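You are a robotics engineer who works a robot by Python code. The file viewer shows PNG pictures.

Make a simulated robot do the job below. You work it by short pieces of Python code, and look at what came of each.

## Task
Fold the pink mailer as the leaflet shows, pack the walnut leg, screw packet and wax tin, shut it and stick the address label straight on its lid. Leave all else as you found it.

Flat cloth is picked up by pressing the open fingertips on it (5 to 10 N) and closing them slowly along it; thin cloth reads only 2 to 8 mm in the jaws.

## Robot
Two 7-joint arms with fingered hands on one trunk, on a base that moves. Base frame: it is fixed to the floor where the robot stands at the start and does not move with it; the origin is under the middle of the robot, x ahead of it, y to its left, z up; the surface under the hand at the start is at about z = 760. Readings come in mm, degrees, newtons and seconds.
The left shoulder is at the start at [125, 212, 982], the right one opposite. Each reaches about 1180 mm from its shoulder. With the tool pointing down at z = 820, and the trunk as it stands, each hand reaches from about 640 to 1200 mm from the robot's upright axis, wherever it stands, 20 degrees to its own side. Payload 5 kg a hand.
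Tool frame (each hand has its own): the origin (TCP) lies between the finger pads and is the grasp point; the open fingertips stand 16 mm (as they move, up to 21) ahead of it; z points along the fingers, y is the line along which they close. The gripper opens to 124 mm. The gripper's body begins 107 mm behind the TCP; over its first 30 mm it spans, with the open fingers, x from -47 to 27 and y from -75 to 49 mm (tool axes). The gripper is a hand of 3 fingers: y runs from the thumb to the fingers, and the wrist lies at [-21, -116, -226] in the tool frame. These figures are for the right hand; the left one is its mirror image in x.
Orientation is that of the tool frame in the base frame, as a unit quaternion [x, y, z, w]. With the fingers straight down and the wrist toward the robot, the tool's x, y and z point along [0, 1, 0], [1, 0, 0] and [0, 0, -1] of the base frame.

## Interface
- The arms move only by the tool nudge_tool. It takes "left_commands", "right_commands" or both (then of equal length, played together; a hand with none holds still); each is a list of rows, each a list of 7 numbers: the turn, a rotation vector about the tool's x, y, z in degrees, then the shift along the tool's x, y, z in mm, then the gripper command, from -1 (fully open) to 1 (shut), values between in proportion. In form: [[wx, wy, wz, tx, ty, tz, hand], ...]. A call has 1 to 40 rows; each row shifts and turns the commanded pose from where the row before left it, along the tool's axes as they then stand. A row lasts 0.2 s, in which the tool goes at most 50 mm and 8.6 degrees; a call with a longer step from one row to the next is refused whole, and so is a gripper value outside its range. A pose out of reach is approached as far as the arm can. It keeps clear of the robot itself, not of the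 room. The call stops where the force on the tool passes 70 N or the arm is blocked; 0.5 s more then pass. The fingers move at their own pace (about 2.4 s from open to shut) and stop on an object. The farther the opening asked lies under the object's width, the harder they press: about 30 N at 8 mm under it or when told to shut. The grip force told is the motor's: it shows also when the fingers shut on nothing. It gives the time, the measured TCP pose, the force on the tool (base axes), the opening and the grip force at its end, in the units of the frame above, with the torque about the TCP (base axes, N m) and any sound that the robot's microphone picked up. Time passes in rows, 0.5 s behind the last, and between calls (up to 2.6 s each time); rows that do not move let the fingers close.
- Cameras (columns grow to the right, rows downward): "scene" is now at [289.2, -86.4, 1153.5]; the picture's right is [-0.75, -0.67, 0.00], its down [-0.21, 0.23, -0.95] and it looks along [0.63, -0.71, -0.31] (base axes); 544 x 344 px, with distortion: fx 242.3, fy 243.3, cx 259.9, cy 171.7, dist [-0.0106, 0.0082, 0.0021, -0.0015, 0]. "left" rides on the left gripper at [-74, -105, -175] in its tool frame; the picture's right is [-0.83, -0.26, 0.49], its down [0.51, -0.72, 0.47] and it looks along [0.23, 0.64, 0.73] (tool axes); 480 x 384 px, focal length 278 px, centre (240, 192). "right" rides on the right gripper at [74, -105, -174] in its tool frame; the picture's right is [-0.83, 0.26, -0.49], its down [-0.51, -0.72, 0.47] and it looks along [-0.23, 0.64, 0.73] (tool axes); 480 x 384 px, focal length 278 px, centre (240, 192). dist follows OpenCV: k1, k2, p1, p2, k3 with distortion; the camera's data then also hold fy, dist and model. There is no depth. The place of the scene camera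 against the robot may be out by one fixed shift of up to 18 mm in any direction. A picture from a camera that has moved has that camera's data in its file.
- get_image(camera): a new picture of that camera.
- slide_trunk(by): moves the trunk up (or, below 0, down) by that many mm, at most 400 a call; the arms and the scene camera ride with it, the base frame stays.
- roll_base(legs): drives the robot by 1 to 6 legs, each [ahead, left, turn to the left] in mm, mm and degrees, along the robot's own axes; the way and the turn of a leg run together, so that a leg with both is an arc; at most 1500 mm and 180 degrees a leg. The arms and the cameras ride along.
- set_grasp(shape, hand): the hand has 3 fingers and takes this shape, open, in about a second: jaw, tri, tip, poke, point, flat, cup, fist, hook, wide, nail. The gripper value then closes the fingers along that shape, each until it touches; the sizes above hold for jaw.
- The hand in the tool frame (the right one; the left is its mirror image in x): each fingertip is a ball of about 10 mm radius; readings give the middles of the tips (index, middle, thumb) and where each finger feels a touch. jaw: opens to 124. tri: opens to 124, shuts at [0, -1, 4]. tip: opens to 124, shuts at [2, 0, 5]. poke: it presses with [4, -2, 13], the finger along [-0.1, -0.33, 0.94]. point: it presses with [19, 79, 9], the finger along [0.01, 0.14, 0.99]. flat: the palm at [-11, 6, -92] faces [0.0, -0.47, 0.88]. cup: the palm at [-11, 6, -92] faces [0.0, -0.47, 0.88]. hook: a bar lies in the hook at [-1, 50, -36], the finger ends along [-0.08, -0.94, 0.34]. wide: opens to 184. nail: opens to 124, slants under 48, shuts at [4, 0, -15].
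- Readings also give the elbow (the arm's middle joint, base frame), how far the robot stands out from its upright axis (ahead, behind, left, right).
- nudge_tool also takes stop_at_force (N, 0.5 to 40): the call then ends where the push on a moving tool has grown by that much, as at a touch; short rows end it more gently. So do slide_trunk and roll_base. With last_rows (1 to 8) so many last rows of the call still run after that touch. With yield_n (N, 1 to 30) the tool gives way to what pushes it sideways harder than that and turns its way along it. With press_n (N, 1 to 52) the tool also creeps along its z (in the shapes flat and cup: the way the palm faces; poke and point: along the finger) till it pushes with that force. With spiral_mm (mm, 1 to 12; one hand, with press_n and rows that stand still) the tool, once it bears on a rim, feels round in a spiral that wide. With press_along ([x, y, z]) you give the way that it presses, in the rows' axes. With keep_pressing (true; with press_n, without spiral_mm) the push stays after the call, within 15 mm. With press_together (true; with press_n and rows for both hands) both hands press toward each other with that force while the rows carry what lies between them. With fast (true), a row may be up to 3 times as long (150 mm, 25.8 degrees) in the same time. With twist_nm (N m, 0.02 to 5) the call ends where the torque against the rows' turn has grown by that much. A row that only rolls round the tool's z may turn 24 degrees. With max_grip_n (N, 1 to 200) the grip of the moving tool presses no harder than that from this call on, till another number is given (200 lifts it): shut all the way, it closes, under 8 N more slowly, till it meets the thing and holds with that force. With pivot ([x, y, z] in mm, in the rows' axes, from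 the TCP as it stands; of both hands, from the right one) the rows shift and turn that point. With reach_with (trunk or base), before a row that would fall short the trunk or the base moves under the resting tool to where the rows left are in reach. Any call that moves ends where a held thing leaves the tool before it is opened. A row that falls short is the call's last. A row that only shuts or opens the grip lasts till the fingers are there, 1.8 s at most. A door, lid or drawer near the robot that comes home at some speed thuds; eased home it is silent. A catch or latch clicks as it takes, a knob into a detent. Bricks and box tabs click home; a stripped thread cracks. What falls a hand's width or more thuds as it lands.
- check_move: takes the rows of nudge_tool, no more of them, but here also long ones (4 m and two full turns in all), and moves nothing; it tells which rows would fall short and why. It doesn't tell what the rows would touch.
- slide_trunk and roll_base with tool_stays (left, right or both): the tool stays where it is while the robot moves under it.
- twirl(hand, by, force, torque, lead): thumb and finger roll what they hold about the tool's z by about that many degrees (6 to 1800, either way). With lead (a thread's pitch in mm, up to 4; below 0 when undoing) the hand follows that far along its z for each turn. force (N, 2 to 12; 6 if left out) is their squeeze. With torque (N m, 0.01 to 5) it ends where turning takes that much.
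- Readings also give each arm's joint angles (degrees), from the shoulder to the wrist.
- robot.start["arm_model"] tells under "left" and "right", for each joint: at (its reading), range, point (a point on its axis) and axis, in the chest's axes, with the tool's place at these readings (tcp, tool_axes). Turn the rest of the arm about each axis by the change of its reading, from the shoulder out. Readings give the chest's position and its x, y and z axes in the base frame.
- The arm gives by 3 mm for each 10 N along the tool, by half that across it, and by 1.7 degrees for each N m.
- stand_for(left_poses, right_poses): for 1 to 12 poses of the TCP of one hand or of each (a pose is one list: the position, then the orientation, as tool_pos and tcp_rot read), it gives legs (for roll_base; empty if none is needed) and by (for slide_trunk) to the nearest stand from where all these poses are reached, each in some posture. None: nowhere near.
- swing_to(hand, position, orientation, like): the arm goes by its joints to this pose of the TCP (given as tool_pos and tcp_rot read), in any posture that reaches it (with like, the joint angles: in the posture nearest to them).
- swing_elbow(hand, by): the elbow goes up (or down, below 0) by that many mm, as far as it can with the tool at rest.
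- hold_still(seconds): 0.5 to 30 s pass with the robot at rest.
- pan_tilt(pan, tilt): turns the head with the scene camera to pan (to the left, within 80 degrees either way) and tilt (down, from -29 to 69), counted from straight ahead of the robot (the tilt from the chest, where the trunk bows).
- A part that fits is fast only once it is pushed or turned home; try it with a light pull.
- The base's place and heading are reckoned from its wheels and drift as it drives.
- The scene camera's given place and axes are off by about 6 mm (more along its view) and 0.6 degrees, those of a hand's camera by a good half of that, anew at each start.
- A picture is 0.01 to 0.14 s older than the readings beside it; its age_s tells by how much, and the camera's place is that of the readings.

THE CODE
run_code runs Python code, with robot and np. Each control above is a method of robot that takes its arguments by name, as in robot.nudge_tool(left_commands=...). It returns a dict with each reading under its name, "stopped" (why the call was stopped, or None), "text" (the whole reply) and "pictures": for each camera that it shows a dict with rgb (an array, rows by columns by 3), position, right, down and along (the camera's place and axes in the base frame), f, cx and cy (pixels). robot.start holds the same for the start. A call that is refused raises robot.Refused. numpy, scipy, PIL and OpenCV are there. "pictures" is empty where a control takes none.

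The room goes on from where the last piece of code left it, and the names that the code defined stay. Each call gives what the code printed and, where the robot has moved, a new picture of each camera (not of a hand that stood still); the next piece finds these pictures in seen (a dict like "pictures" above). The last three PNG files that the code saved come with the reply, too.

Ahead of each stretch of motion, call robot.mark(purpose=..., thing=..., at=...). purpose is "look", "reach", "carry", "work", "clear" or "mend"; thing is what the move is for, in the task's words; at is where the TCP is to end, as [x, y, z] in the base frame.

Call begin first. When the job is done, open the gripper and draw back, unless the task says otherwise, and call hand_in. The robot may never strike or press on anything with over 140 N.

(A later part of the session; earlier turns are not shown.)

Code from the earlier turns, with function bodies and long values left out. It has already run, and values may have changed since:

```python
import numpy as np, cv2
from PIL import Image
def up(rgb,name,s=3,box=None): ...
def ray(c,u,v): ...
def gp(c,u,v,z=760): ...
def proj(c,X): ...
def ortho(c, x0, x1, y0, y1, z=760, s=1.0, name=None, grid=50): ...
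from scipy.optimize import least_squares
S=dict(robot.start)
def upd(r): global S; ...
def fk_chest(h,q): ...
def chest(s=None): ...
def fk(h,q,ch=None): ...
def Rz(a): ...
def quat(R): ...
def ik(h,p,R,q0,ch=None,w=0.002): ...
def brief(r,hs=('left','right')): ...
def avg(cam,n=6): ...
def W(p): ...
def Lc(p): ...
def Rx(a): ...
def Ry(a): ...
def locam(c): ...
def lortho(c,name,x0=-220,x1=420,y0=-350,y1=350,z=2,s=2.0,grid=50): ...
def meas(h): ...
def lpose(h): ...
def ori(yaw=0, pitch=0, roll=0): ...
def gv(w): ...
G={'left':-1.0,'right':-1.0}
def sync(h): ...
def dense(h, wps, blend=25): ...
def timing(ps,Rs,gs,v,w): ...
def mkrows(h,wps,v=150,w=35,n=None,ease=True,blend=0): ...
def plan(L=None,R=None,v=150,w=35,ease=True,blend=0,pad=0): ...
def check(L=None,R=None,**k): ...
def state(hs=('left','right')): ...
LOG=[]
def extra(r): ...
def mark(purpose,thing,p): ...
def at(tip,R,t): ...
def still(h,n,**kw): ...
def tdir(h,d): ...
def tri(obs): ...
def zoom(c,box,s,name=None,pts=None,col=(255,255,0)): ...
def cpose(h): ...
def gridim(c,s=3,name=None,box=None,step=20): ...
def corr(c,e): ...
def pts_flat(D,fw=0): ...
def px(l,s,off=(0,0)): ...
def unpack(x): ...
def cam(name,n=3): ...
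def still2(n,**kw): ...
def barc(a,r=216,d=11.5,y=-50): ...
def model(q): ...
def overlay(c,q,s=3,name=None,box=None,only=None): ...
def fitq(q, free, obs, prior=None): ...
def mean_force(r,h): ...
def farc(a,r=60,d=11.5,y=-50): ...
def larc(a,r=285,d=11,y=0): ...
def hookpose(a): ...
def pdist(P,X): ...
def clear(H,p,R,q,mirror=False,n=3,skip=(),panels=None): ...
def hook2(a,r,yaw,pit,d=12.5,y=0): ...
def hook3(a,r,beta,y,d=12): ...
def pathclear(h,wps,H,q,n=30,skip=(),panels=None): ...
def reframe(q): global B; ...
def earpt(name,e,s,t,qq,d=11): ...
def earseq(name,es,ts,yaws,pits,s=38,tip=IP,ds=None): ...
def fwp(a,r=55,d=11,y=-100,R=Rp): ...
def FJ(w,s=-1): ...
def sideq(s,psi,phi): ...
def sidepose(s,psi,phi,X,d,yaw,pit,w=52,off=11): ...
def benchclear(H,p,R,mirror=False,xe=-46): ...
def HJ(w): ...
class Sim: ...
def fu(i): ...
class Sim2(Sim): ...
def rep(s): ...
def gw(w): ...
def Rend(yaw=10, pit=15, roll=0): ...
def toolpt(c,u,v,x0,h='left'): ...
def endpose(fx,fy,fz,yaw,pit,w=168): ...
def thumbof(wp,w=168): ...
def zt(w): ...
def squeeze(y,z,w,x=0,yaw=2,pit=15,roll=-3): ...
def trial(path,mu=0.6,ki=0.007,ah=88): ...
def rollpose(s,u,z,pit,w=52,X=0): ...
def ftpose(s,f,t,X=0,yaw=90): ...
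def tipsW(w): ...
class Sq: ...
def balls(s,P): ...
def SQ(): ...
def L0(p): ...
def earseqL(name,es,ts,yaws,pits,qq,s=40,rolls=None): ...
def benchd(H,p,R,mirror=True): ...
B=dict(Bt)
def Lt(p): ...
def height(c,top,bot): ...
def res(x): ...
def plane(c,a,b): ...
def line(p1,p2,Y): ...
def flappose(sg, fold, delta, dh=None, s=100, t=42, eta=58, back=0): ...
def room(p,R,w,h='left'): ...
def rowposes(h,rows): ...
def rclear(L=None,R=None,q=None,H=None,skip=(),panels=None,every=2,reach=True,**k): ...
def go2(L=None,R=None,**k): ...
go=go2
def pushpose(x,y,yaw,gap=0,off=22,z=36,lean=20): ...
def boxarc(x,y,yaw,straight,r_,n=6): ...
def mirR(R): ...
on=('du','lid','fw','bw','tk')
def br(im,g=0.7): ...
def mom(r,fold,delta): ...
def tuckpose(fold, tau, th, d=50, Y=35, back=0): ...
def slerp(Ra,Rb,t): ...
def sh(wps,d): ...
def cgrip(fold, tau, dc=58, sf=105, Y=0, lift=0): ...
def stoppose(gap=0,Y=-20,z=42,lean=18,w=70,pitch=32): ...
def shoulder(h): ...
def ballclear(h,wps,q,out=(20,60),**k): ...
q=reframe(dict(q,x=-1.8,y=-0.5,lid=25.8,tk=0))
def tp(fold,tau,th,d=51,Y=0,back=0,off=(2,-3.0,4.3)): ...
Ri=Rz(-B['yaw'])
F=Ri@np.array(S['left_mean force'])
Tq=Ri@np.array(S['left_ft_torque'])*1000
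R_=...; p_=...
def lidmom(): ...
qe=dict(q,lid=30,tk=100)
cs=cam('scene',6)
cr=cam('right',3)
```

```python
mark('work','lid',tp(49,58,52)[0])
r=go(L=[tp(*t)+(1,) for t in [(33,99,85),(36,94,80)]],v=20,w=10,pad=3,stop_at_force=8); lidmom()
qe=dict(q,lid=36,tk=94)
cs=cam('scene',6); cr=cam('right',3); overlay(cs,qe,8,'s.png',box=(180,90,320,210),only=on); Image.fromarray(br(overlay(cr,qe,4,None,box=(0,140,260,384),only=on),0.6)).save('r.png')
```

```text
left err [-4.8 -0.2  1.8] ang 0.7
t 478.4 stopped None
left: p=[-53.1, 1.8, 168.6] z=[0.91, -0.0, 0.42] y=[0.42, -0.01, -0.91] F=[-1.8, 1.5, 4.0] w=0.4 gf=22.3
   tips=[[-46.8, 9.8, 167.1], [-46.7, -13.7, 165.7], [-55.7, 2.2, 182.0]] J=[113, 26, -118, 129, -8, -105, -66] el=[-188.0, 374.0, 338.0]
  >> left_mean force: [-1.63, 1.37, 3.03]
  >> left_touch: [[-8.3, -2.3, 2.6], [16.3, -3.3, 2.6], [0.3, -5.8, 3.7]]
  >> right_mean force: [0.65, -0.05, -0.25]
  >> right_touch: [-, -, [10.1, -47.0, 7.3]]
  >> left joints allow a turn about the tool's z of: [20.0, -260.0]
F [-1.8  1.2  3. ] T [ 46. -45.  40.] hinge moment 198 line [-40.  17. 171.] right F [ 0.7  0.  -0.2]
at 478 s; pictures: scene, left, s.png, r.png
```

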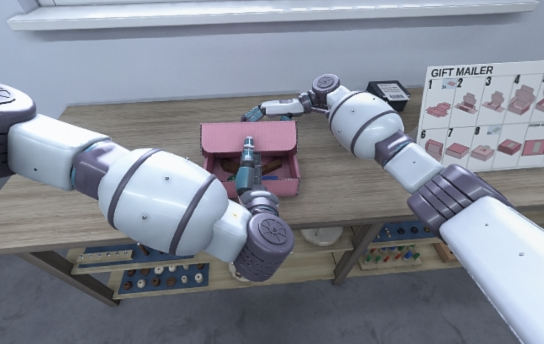

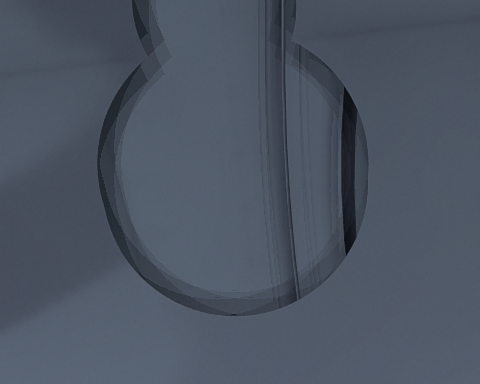

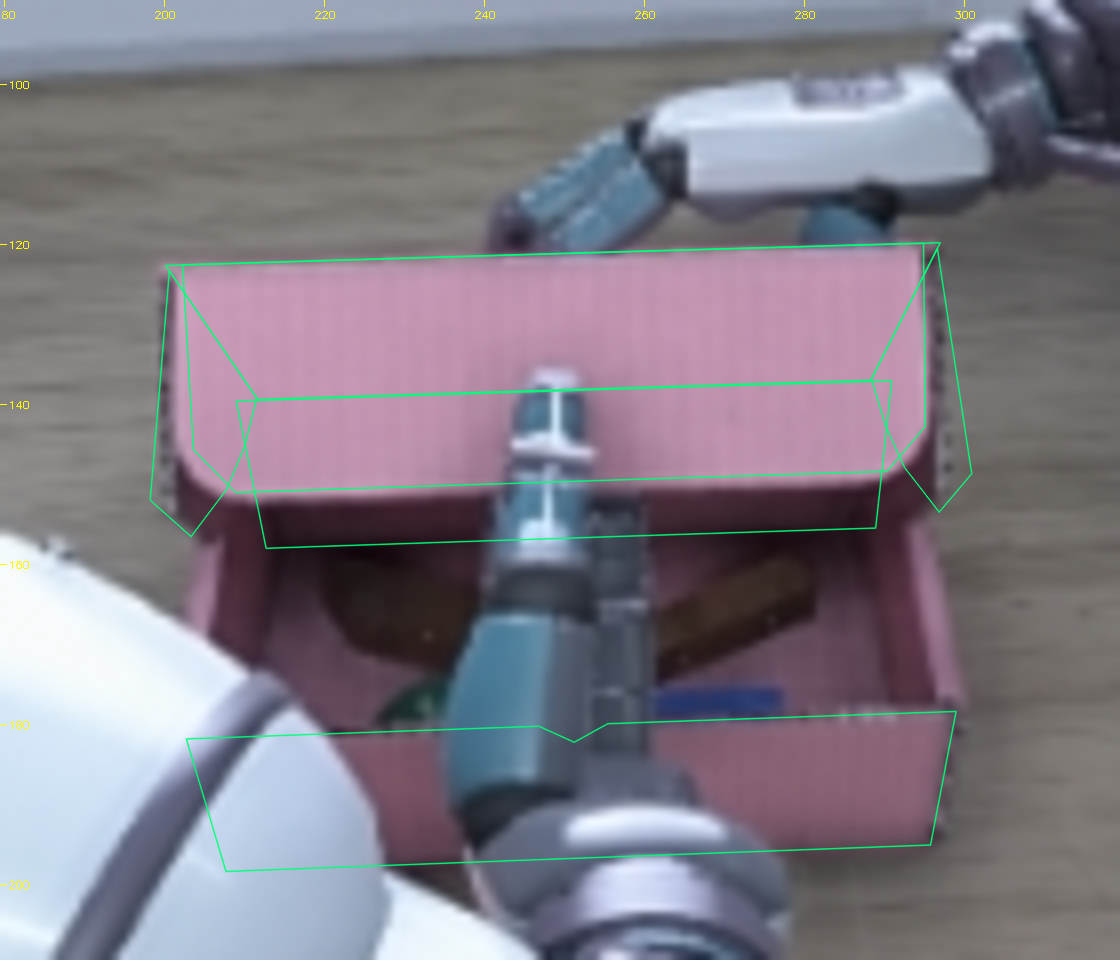

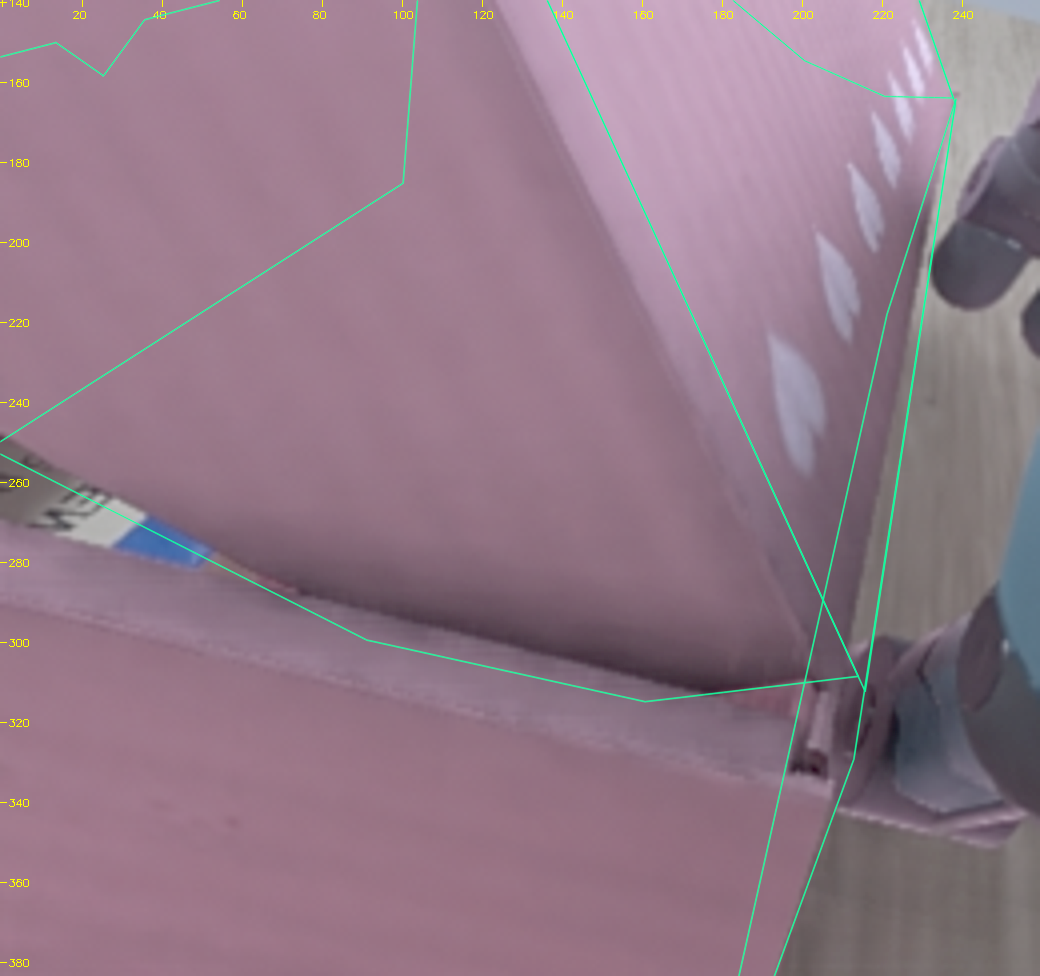

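```python
wf=[tp(*t)+(1,) for t in [(40,84,72),(44,73,63),(48,62,55),(52,52,49)]]
r=go(L=wf,v=30,w=14,blend=0.15,pad=3); lidmom()
qe=dict(q,lid=52,tk=52,duL=89,duR=89)
cs=cam('scene',6); cr=cam('right',3); overlay(cs,qe,8,'s.png',box=(180,90,320,210),only=on); Image.fromarray(br(overlay(cr,qe,2,None,only=on),0.6)).save('r.png')
```

```text
left err [-1.8 -1.1  1.8] ang 0.5
t 480.9 stopped None
left: p=[-92.4, 0.9, 161.4] z=[0.98, -0.0, 0.17] y=[0.17, 0.0, -0.98] F=[0.9, -0.6, 1.9] w=0.5 gf=21.5
   tips=[[-86.8, 9.0, 158.3], [-88.1, -13.2, 157.6], [-91.4, 1.2, 175.0]] J=[112, 28, -112, 136, 8, -105, -68] el=[-191.0, 388.0, 341.0]
  >> left_mean force: [1.09, -0.31, 1.43]
  >> left_touch: [[-7.8, -2.0, 2.7], [15.3, -2.0, 2.6], [0.1, -4.9, 3.9]]
  >> right_mean force: [-0.11, -0.06, 0.37]
  >> left joints allow a turn about the tool's z of: [70.0, -320.0]
F [ 1.1 -0.2  1.4] T [  4. -30.  20.] hinge moment 313 line [-81.  -4. 152.] right F [-0.1 -0.1  0.4]
at 481 s; pictures: scene, left, s.png, r.png
```

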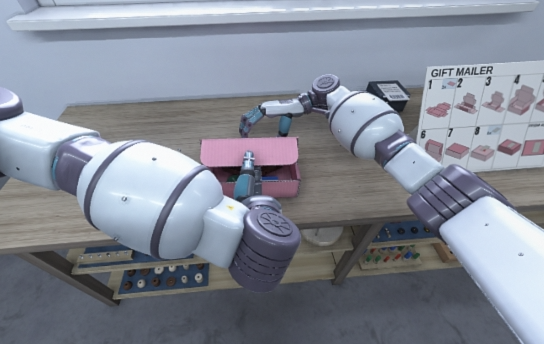

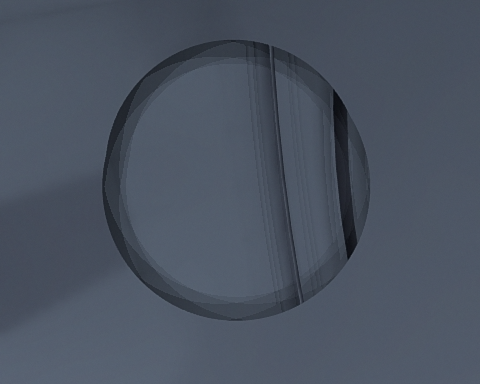

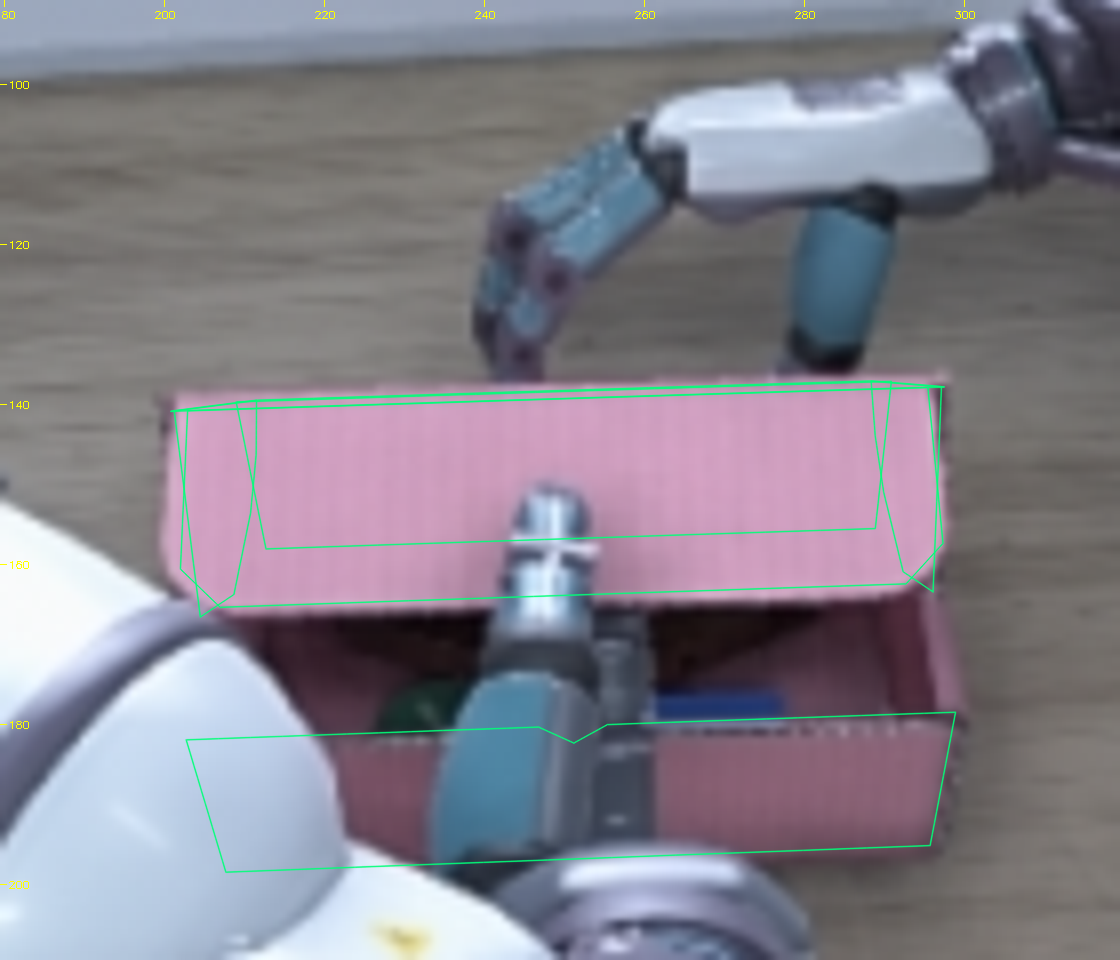

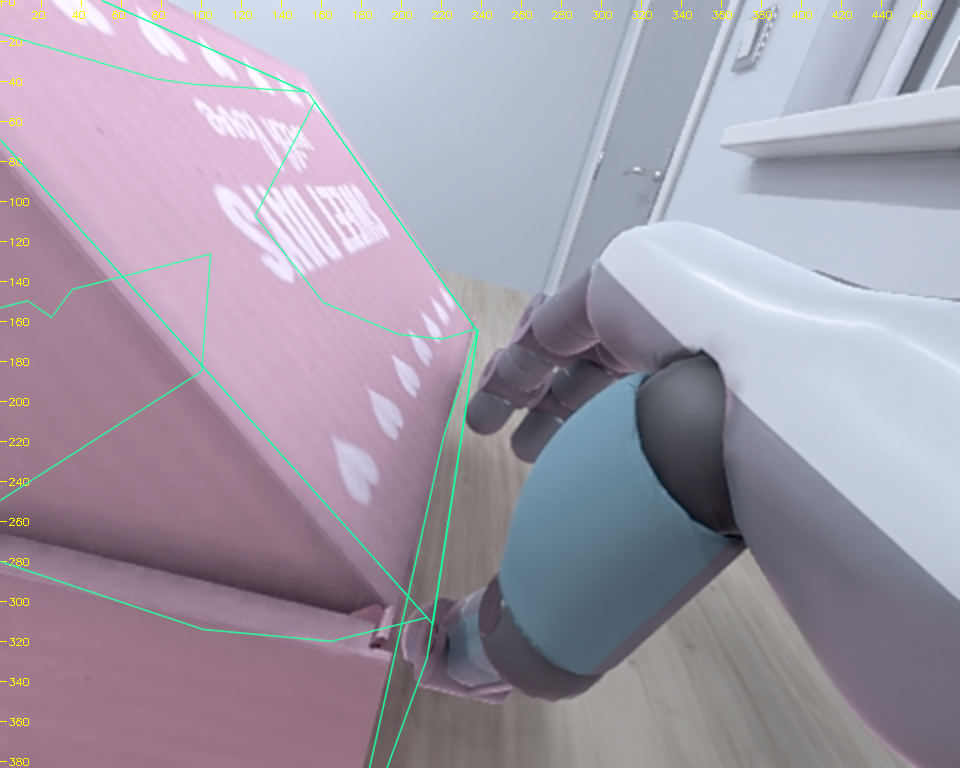

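```python
G['left']=gv(22)
r=upd(robot.nudge_tool(left_commands=[[0,0,0,0,0,0,gv(22)]]*3)); LOG.append(r); state(('left',)); extra(r); lidmom()
cs=cam('scene',6); cr=cam('right',3); overlay(cs,qe,8,'s.png',box=(180,90,320,210),only=on); Image.fromarray(br(overlay(cr,qe,2,None,only=on),0.6)).save('r.png')
```

```text
left: p=[-92.7, 0.8, 161.3] z=[0.99, -0.0, 0.17] y=[0.17, 0.0, -0.99] F=[0.9, -0.7, 0.7] w=24.7 gf=0.0
   tips=[[-84.8, 9.6, 142.2], [-84.3, -13.8, 141.5], [-92.8, 1.2, 186.5]] J=[112, 28, -112, 136, 8, -105, -68] el=[-191.0, 388.0, 341.0]
  >> left_mean force: [0.39, -0.09, 0.89]
  >> left_touch: [-, -, [0.5, -15.3, 3.7]]
  >> right_mean force: [0.15, -0.04, 0.03]
  >> left joints allow a turn about the tool's z of: [70.0, -320.0]
F [ 0.4 -0.   0.9] T [20.  3. 30.] hinge moment 191 line [-96.   7. 163.] right F [ 0.2 -0.   0. ]
at 483 s; pictures: scene, left, s.png, r.png
```

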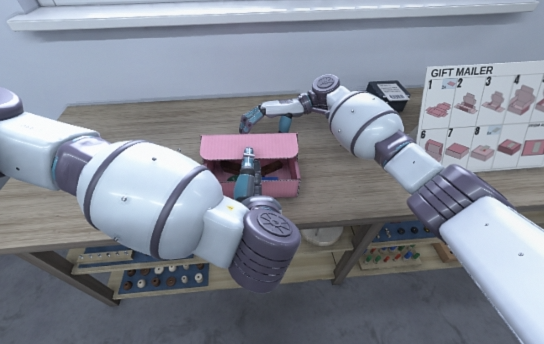

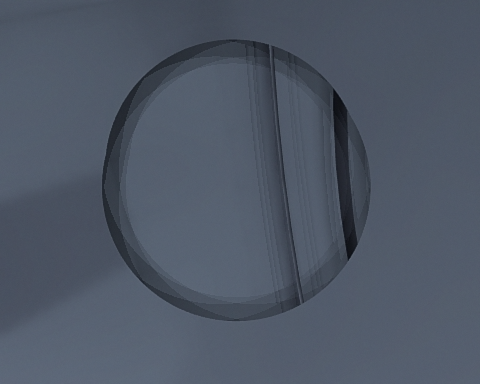

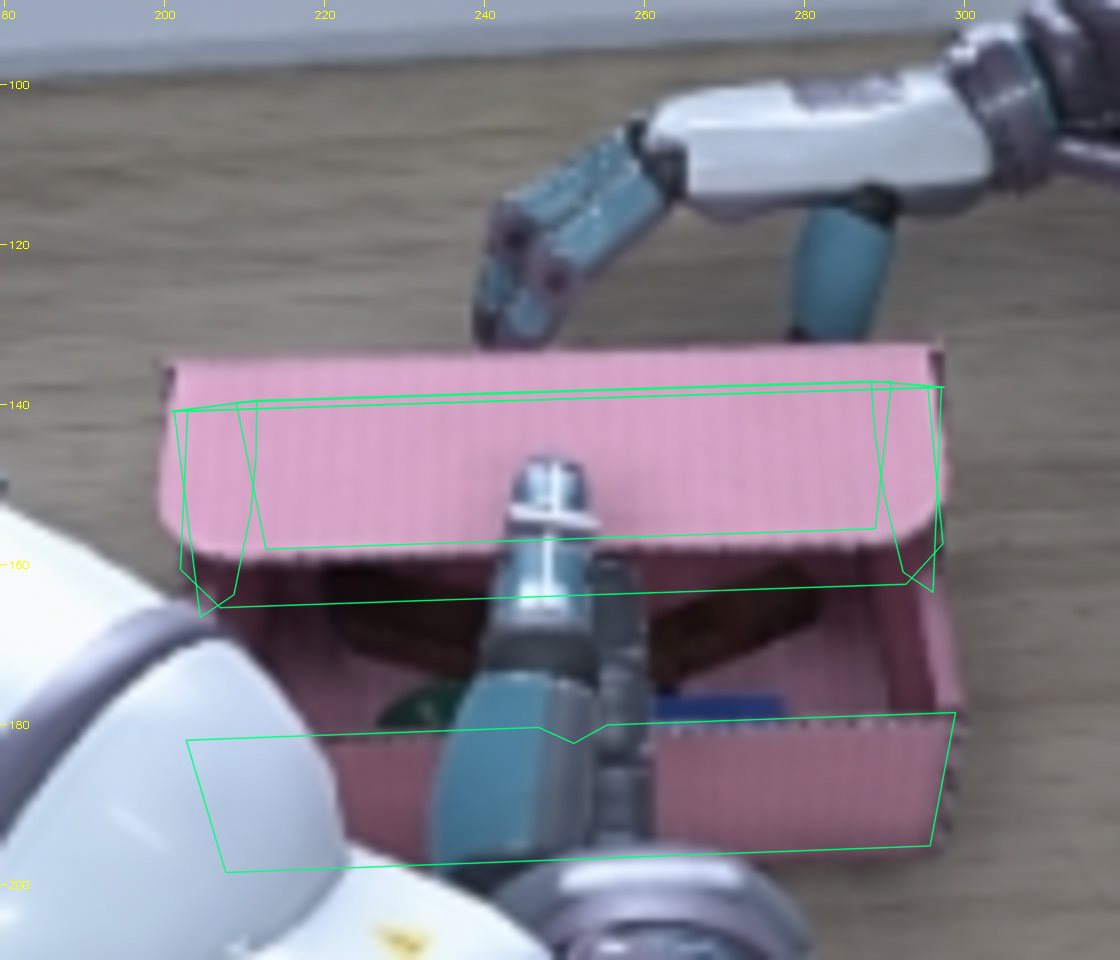

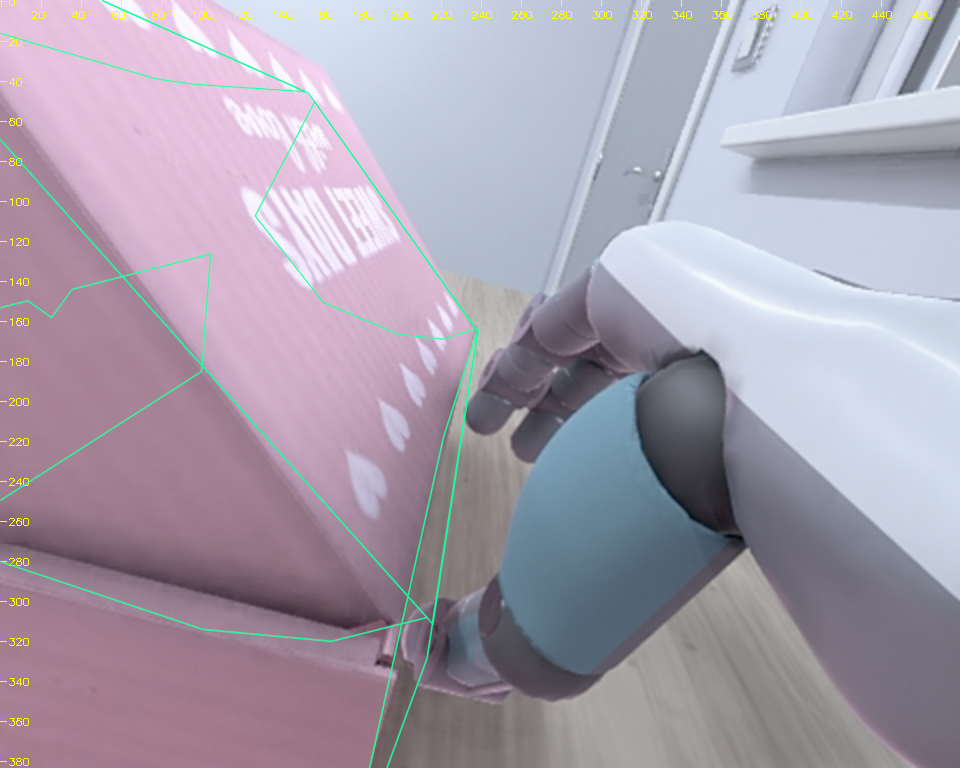

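```python
cs=cam('scene',10); cr=cam('right',6)
Image.fromarray(br(gridim(cs,10,None,(190,120,310,205),step=10),0.85)).save('s.png')
Image.fromarray(br(gridim(cr,4,None,(0,0,260,384)),0.7)).save('r.png')
```

```text
at 483 s; pictures: s.png, r.png
```

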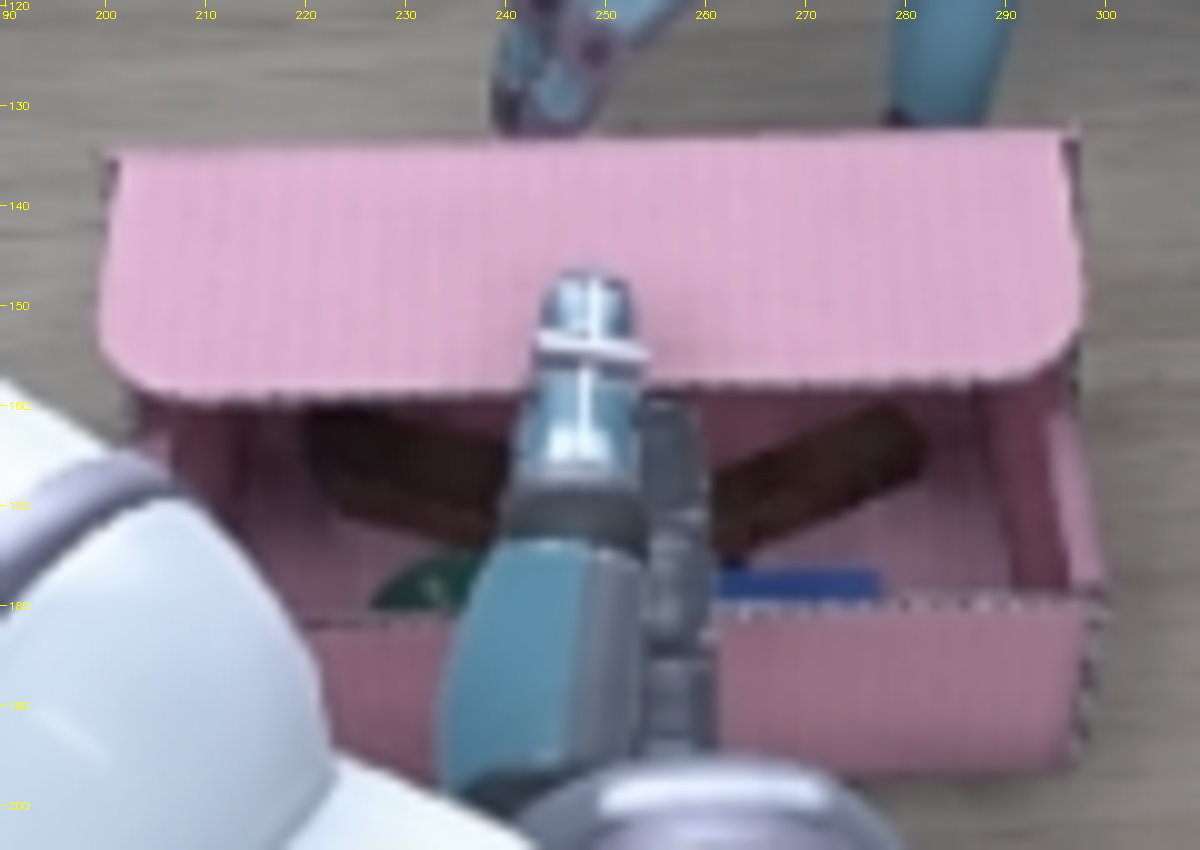

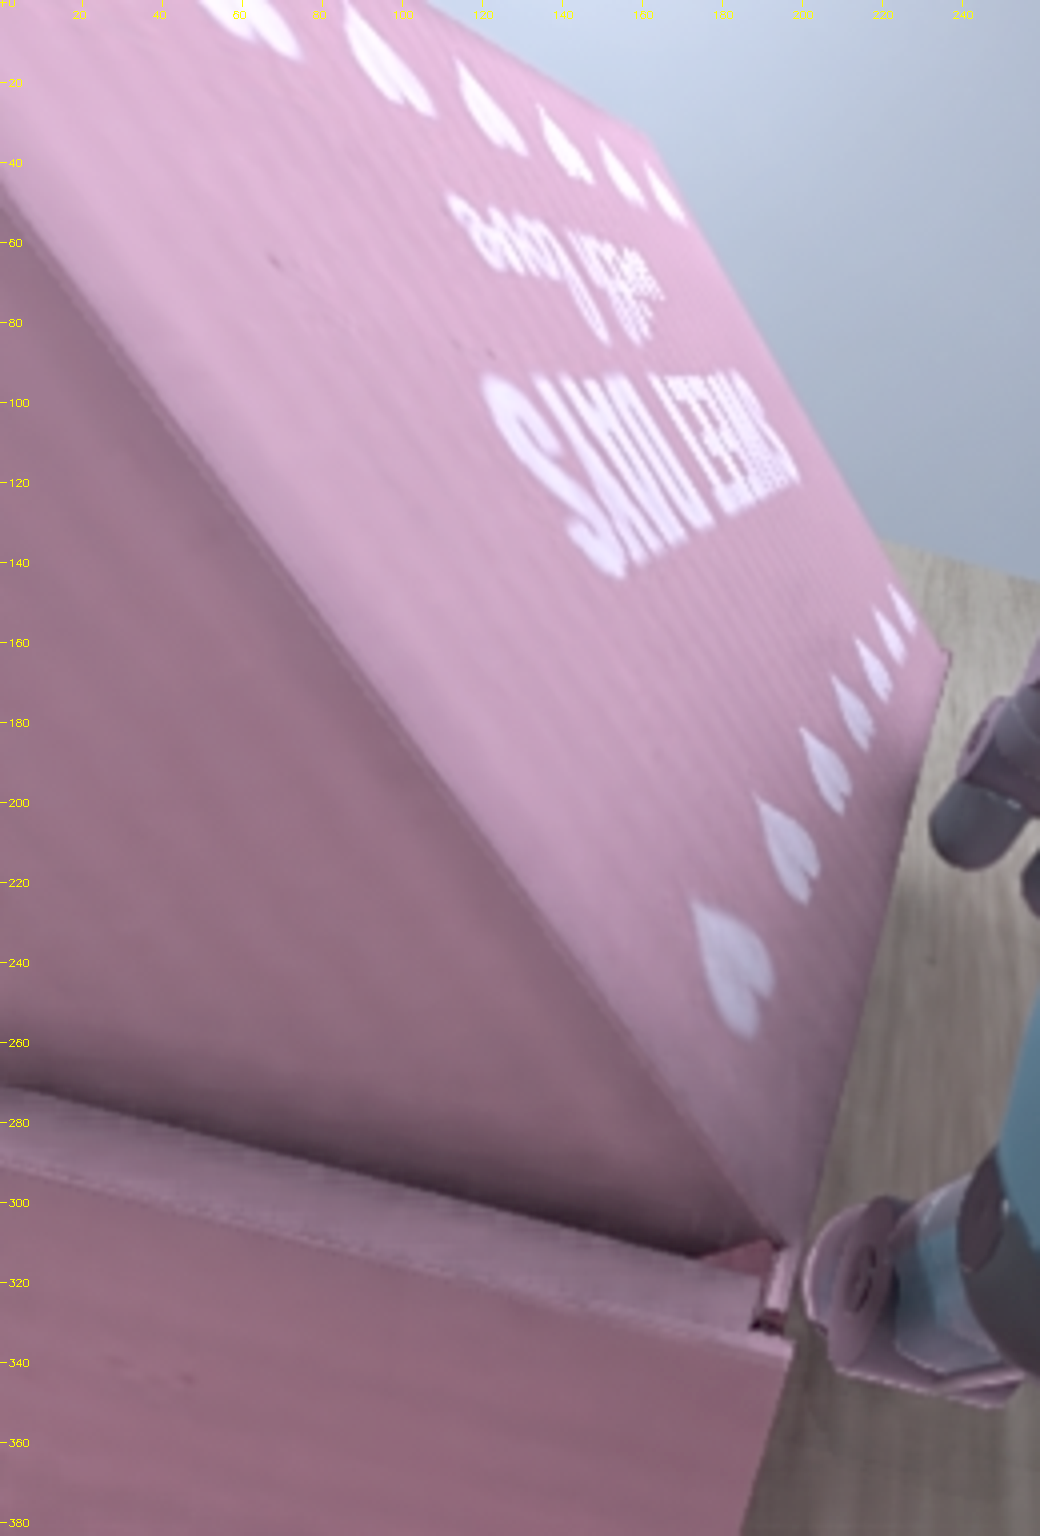

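```python
obs=[(cs,{('lid',2):(200,135),('lid',3):(297.3,132.5),('tk',3):(208,159.6),('tk',4):(290.5,157.3),('fw',6):(299,179.5),('fw',0):(296,196)}),
     (cr,{('lid',0):(195,309),('lid',1):(235,162),('lid',2):(161,34)})]
q2=fitq(dict(q,lid=47,tk=52,duL=89,duR=89),['x','y','yaw','lid','tk'],obs)
F=model(q2)[1]['tk']; p_,R_=lpose('left')
for t in S['left_fingertips']: print((np.linalg.inv(F)@np.r_[p_+R_@np.array(t),1])[:3].round(1))
overlay(cs,q2,8,'s.png',box=(180,110,320,210),only=on);
```

```text
res [ 0.1 -0.   0.6  0.2 -1.9  0.2  2.1  0.3  0.1  1.5 -0.1  1.6  0.3 -0.1
 -1.4  2.2  0.6  0.2]
{'bw': 88.5, 'lid': 45.5, 'fw': 88.3, 'x': -6.8, 'yaw': -0.7, 'y': -0.4, 'ebR': 90, 'ebL': 90, 'efR': 90, 'soR': 90, 'stR': 90, 'siR': 90, 'z': 0, 'efL': 90, 'soL': 90, 'stL': 90, 'siL': 90, 'duL': 89, 'duR': 89, 'tk': 59.8}
[62.   9.1 31. ]
[ 61.4 -14.3  31.8]
[ 59.1   0.6 -13.9]
at 483 s; pictures: s.png
```

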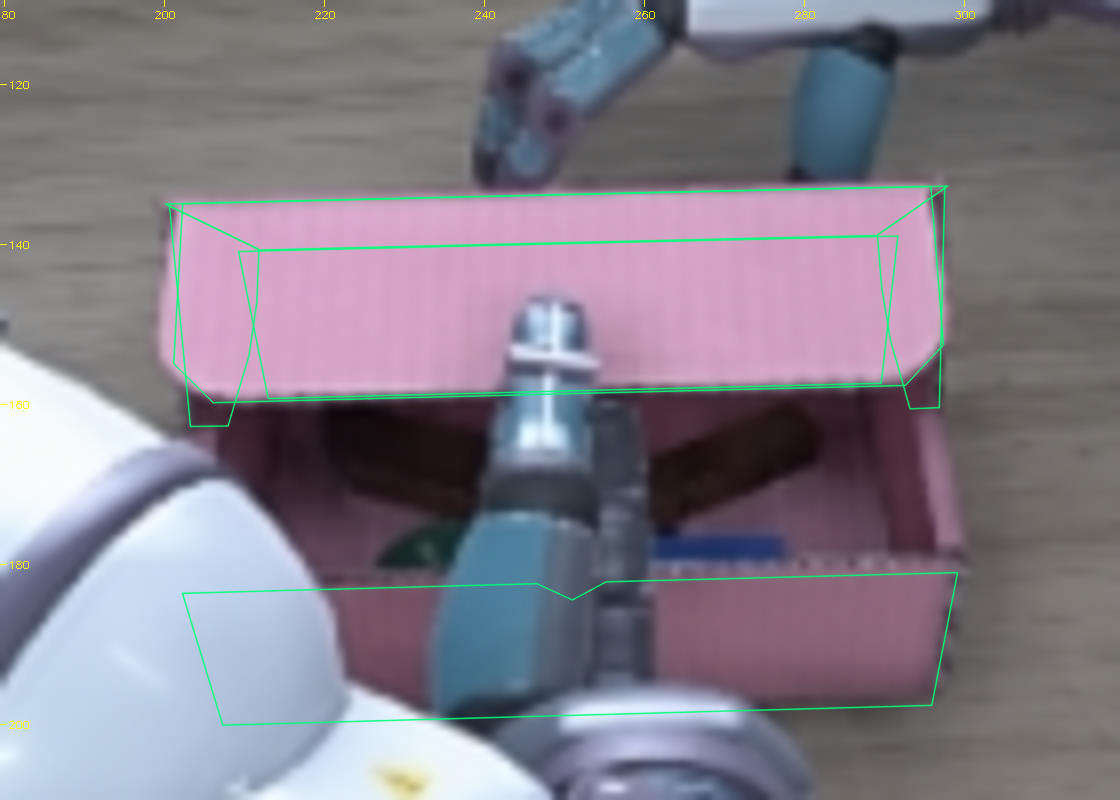

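```python
qn=dict(q2,x=-4,bw=90.5,lid=43.5,yaw=-0.5,y=0)
def cpose(Tx,Tz,e,L_,Y=0):
    e=np.radians(e); y=np.array([-np.cos(e),0,-np.sin(e)]); x=np.array([0,-1,0.]); R=np.array([x,y,np.cross(x,y)]).T
    w=L_-21
    return (np.array([Tx,Y+1.5,Tz])-R@np.array([0,-(w/2+11),4]),R,gv(w))
Wy=[(-82,187.5,80,60),(-68,190.5,50,76),(-57,193,22,76),(-47,196,9,76),(-31,199.5,8,76),(-13,196,8,76)]
wy=[cpose(*w) for w in Wy]
for w in wy: print(w[0].round(),clear(HJ((1-w[2])*62),w[0],w[1],dict(qn,tk=55),mirror=True,n=3))
rclear(L=wy,q=dict(qn,tk=55),v=50,w=24,blend=0.12,skip=('tt',))
```

```text
[-91.   2. 158.] [(-4, 'tt', 'tk'), (18, 'tk', 'tk'), (32, 'm1', 'fw')]
[-96.   2. 164.] [(-3, 'tt', 'tk'), (23, 'tk', 'tk'), (37, 'it', 'tk')]
[-94.   2. 182.] [(-2, 'tt', 'tk'), (20, 'mt', 'tk'), (20, 'it', 'tk')]
[-86.   2. 194.] [(-1, 'tt', 'tk'), (13, 'mt', 'tk'), (13, 'it', 'tk')]
[-70.   2. 198.] [(1, 'tt', 'tk'), (3, 'mt', 'tk'), (3, 'it', 'tk')]
[-52.   2. 195.] [(-5, 'mt', 'tk'), (-4, 'it', 'tk'), (7, 'tt', 'lid')]
left 24 rows; min box (-5, 'mt', 'tk') leaflet 442 bench 83
    14tk/tk 15tk/tk 16tk/tk 17tk/tk 19tk/tk 20tk/tk 22tk/tk 23tk/tk 23tk/tk 23tk/tk 23tk/tk 23tk/tk 24tk/tk 24tk/tk 24tk/tk 22mt/tk 20mt/tk 16mt/tk 14mt/tk 11mt/tk 5mt/tk 0mt/tk -3mt/tk -5mt/tk
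every row is in reach
left fingertips at the last pose, as now bent (base frame): [[497.0, -900.0, 948.0], [493.0, -924.0, 949.0], [540.0, -915.0, 955.0]]
at 483 s; pictures: scene
```

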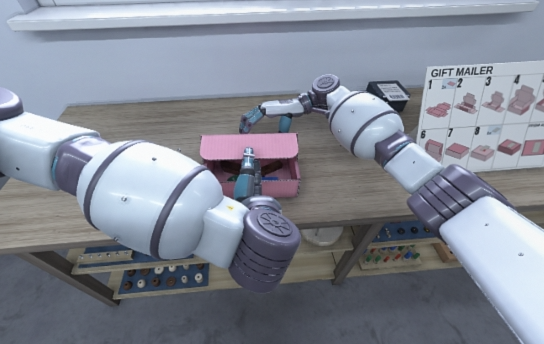

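```python
Wy=[(-83,187,80,60),(-71,189.5,52,76),(-61,191.5,24,76),(-54,193,-2,76)]
wy=[cpose(*w) for w in Wy]
check(L=wy+[cpose(-30,198,-2,76),cpose(-13,194,4,76)],v=50,w=24)
mark('work','tuck flap',wy[-1][0])
r=go(L=wy,v=50,w=26,blend=0.12,pad=3); lidmom()
cs=cam('scene',6); cr=cam('right',3); cl=cam('left',3); qe=dict(qn,tk=54); overlay(cs,qe,8,'s.png',box=(180,100,320,210),only=on); overlay(cl,qe,2,'l.png',only=on); Image.fromarray(br(overlay(cr,qe,2,None,only=on),0.6)).save('r.png')
```

```text
27 rows: every row is in reach
left fingertips at the last pose, as now bent (base frame): [[497.0, -900.0, 950.0], [492.0, -924.0, 951.0], [540.0, -915.0, 955.0]]
left err [-3.5 -0.6  2.6] ang 0.4
t 488.2 stopped None
left: p=[-95.8, 0.9, 200.9] z=[-0.03, -0.0, -1.0] y=[-1.0, 0.0, 0.03] F=[-2.3, 0.3, 2.4] w=56.6 gf=0.0
   tips=[[-132.7, 10.2, 197.5], [-133.0, -14.2, 197.4], [-54.1, 0.8, 196.3]] J=[119, 26, -87, 92, 125, -106, -107] el=[-179.0, 369.0, 404.0]
  >> left_mean force: [-1.76, 0.8, 3.35]
  >> left_touch: [-, -, [-4.9, -46.9, 16.1]]
  >> right_mean force: [-0.21, 0.43, -0.11]
  >> left joints allow a turn about the tool's z of: [70.0, -260.0]
F [-1.8  0.6  3.4] T [ 10. -79.  20.] hinge moment 284 line [-77.   6. 210.] right F [-0.3  0.4 -0.1]
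at 488 s; pictures: scene, left, s.png, l.png, r.png
```

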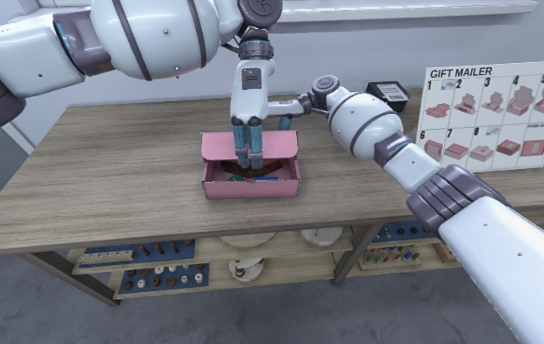

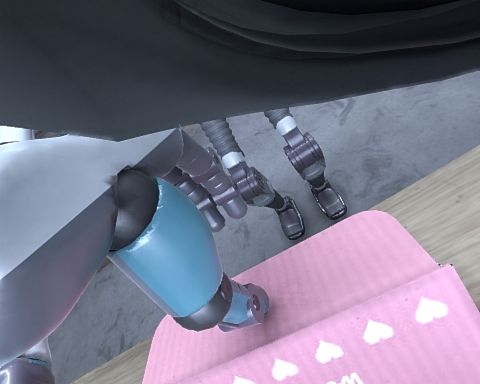

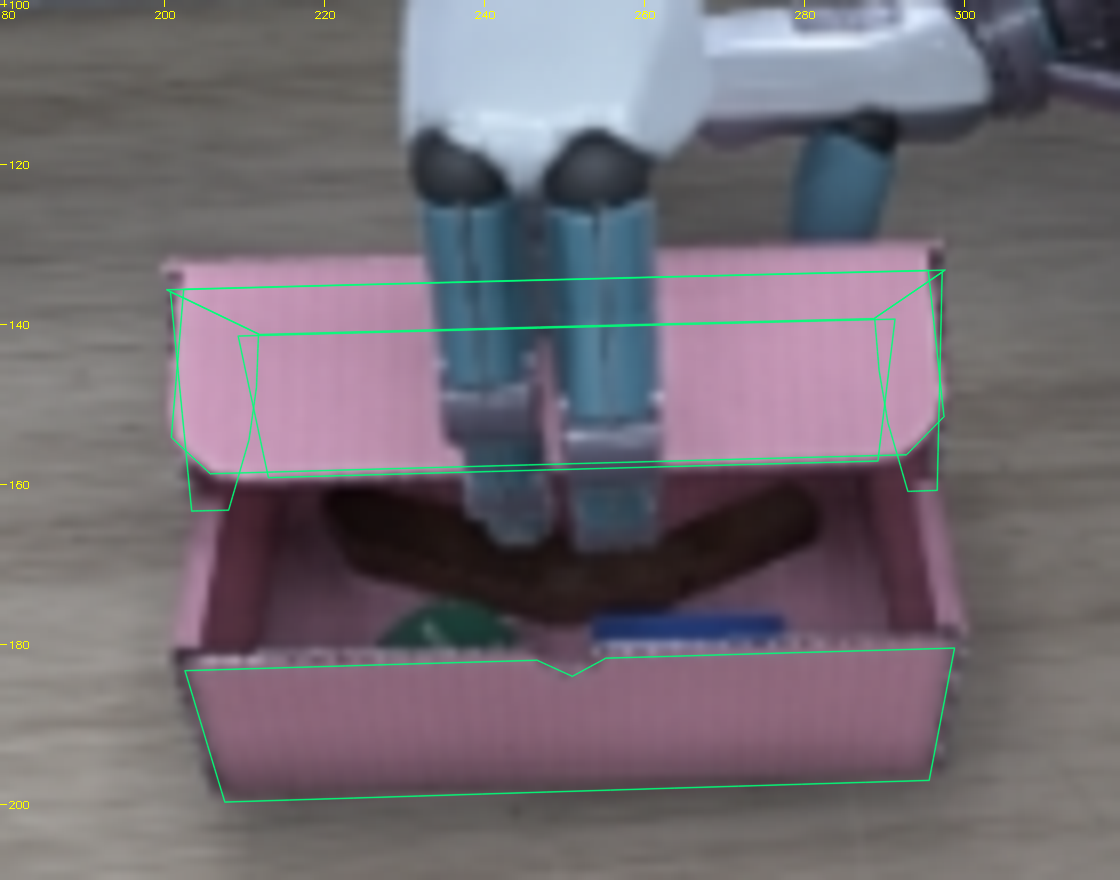

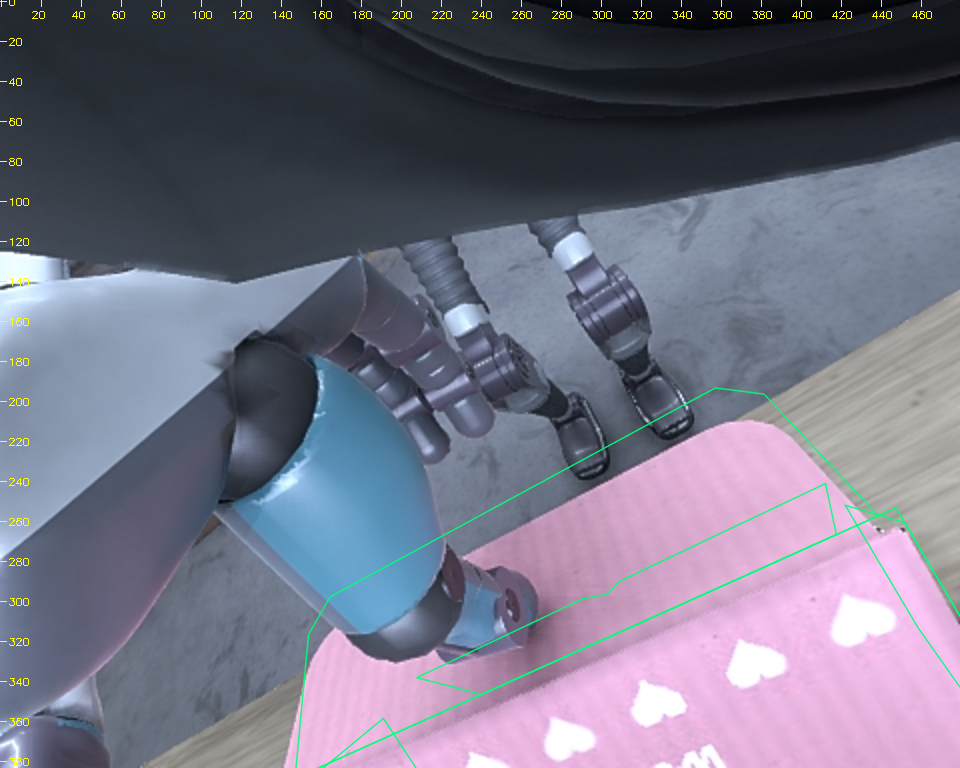

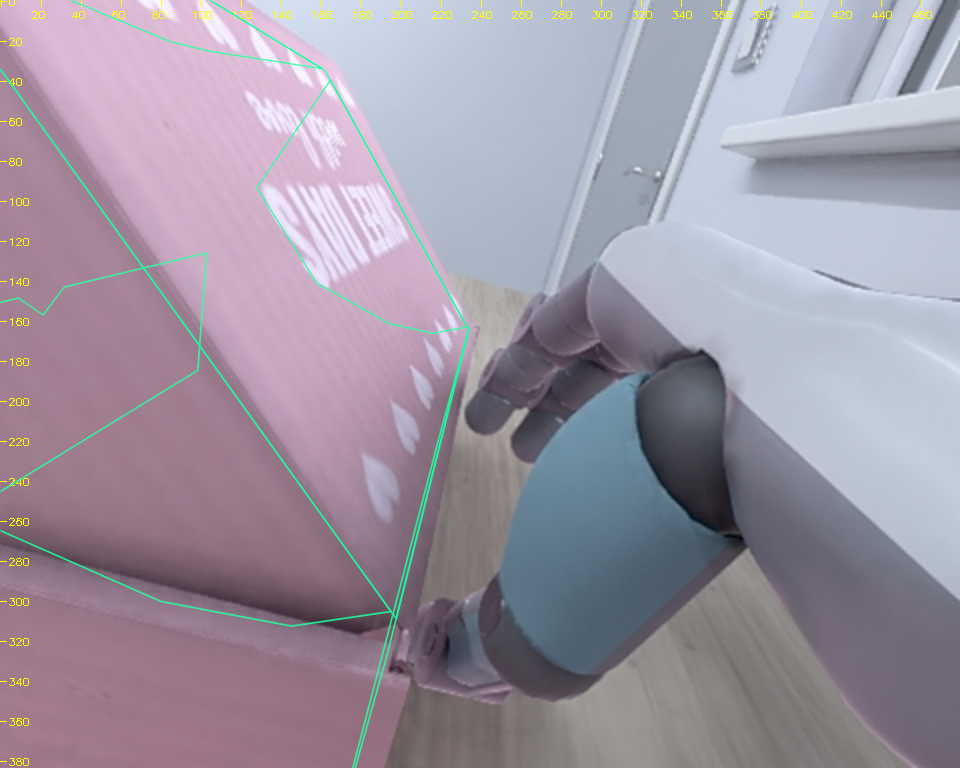

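```python
def thumbrel(qq):
    Fm=model(qq)[1]; p_,R_=lpose('left')
    for n_,t in zip(('index','middle','thumb'),S['left_fingertips']):
        X=np.r_[p_+R_@np.array(t),1]; print(n_,X[:3].round(1),'tuck',(np.linalg.inv(Fm['tk'])@X)[[0,2]].round(1),'lid',(np.linalg.inv(Fm['lid'])@X)[[0,2]].round(1))
    M=model(qq)[0]; print('crease',M['lid'][2:4].mean(0).round(1),'tip',M['tk'][3:5].mean(0).round(1),'hinge',M['lid'][:2].mean(0).round(1),'fw top',M['fw'][[2,6]].mean(0).round(1))
def fitl(q0,free,obs,lines=(),prior=None):
    # obs: points; lines: (cam,(panel,i,j),[(u,v),...]) pixels lying on that model edge
    def f(x):
        qq=dict(q0,**dict(zip(free,x))); M=model(qq)[0]; r=[]
        for c_,ob in obs: r+=list((proj(locam(c_),[M[k][i] for k,i in ob])-np.array(list(ob.values()))).ravel())
        for c_,(k,i,j),pts in lines:
            a,b=proj(locam(c_),[M[k][i]*0.7+M[k][j]*0.3,M[k][i]*0.3+M[k][j]*0.7]); n=np.array([-(b-a)[1],(b-a)[0]]); n/=np.linalg.norm(n)
            r+=[(np.array(p)-a)@n for p in pts]
        return np.r_[r,[(xx-q0.get(k,0))/(prior or {}).get(k,60) for k,xx in zip(free,x)]]
    s=least_squares(f,[q0.get(k,0.) for k in free],loss='soft_l1'); out=dict(q0,**{k:round(float(v),1) for k,v in zip(free,s.x)})
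    print('res',s.fun[:-len(free)].round(1)); print({k:out[k] for k in free}); return out
obs=[(cs,{('lid',2):(200,132.3),('lid',3):(297,129.5),('fw',6):(299,178),('fw',2):(202,181.3)}),(cr,{('lid',0):(203,312),('lid',1):(237,163),('lid',2):(164,31)}),(cl,{('lid',2):(452,265)})]
lines=[(cs,('tk',3,4),[(212,160),(285,157.7)]),(cl,('tk',3,4),[(236,277),(340,220)]),(cl,('lid',2,3),[(260,349),(430,272)])]
q3=fitl(dict(qn,tk=62),['x','y','yaw','bw','lid','tk'],obs,lines,prior={'bw':2}); thumbrel(q3)
overlay(cl,q3,2,'l.png',only=on);
```

```text
res [ 1.   0.4  1.1  0.5  0.2  0.8  1.5  0.6  0.5  0.8 -2.1  2.   3.9  0.7
  0.6 -3.3  1.6  1.5 -0.5  1.1 -1.2 -0.1]
{'x': 0.9, 'y': -1.6, 'yaw': -0.2, 'bw': 92.5, 'lid': 39.3, 'tk': 67.5}
index [-132.7   10.2  197.5] tuck [ 99.2 -41.7] lid [229.4  75.7]
middle [-133.   -14.2  197.4] tuck [ 99.4 -41.6] lid [229.4  75.9]
thumb [-54.1   0.8 196.3] tuck [ 25.3 -14.5] lid [176.1  17.8]
crease [-25.4  -1.5 191. ] tip [-89.6  -1.3 168.5] hinge [76.6 -1.9 76.9] fw top [-80.3  -1.3  76. ]
at 488 s; pictures: l.png
```

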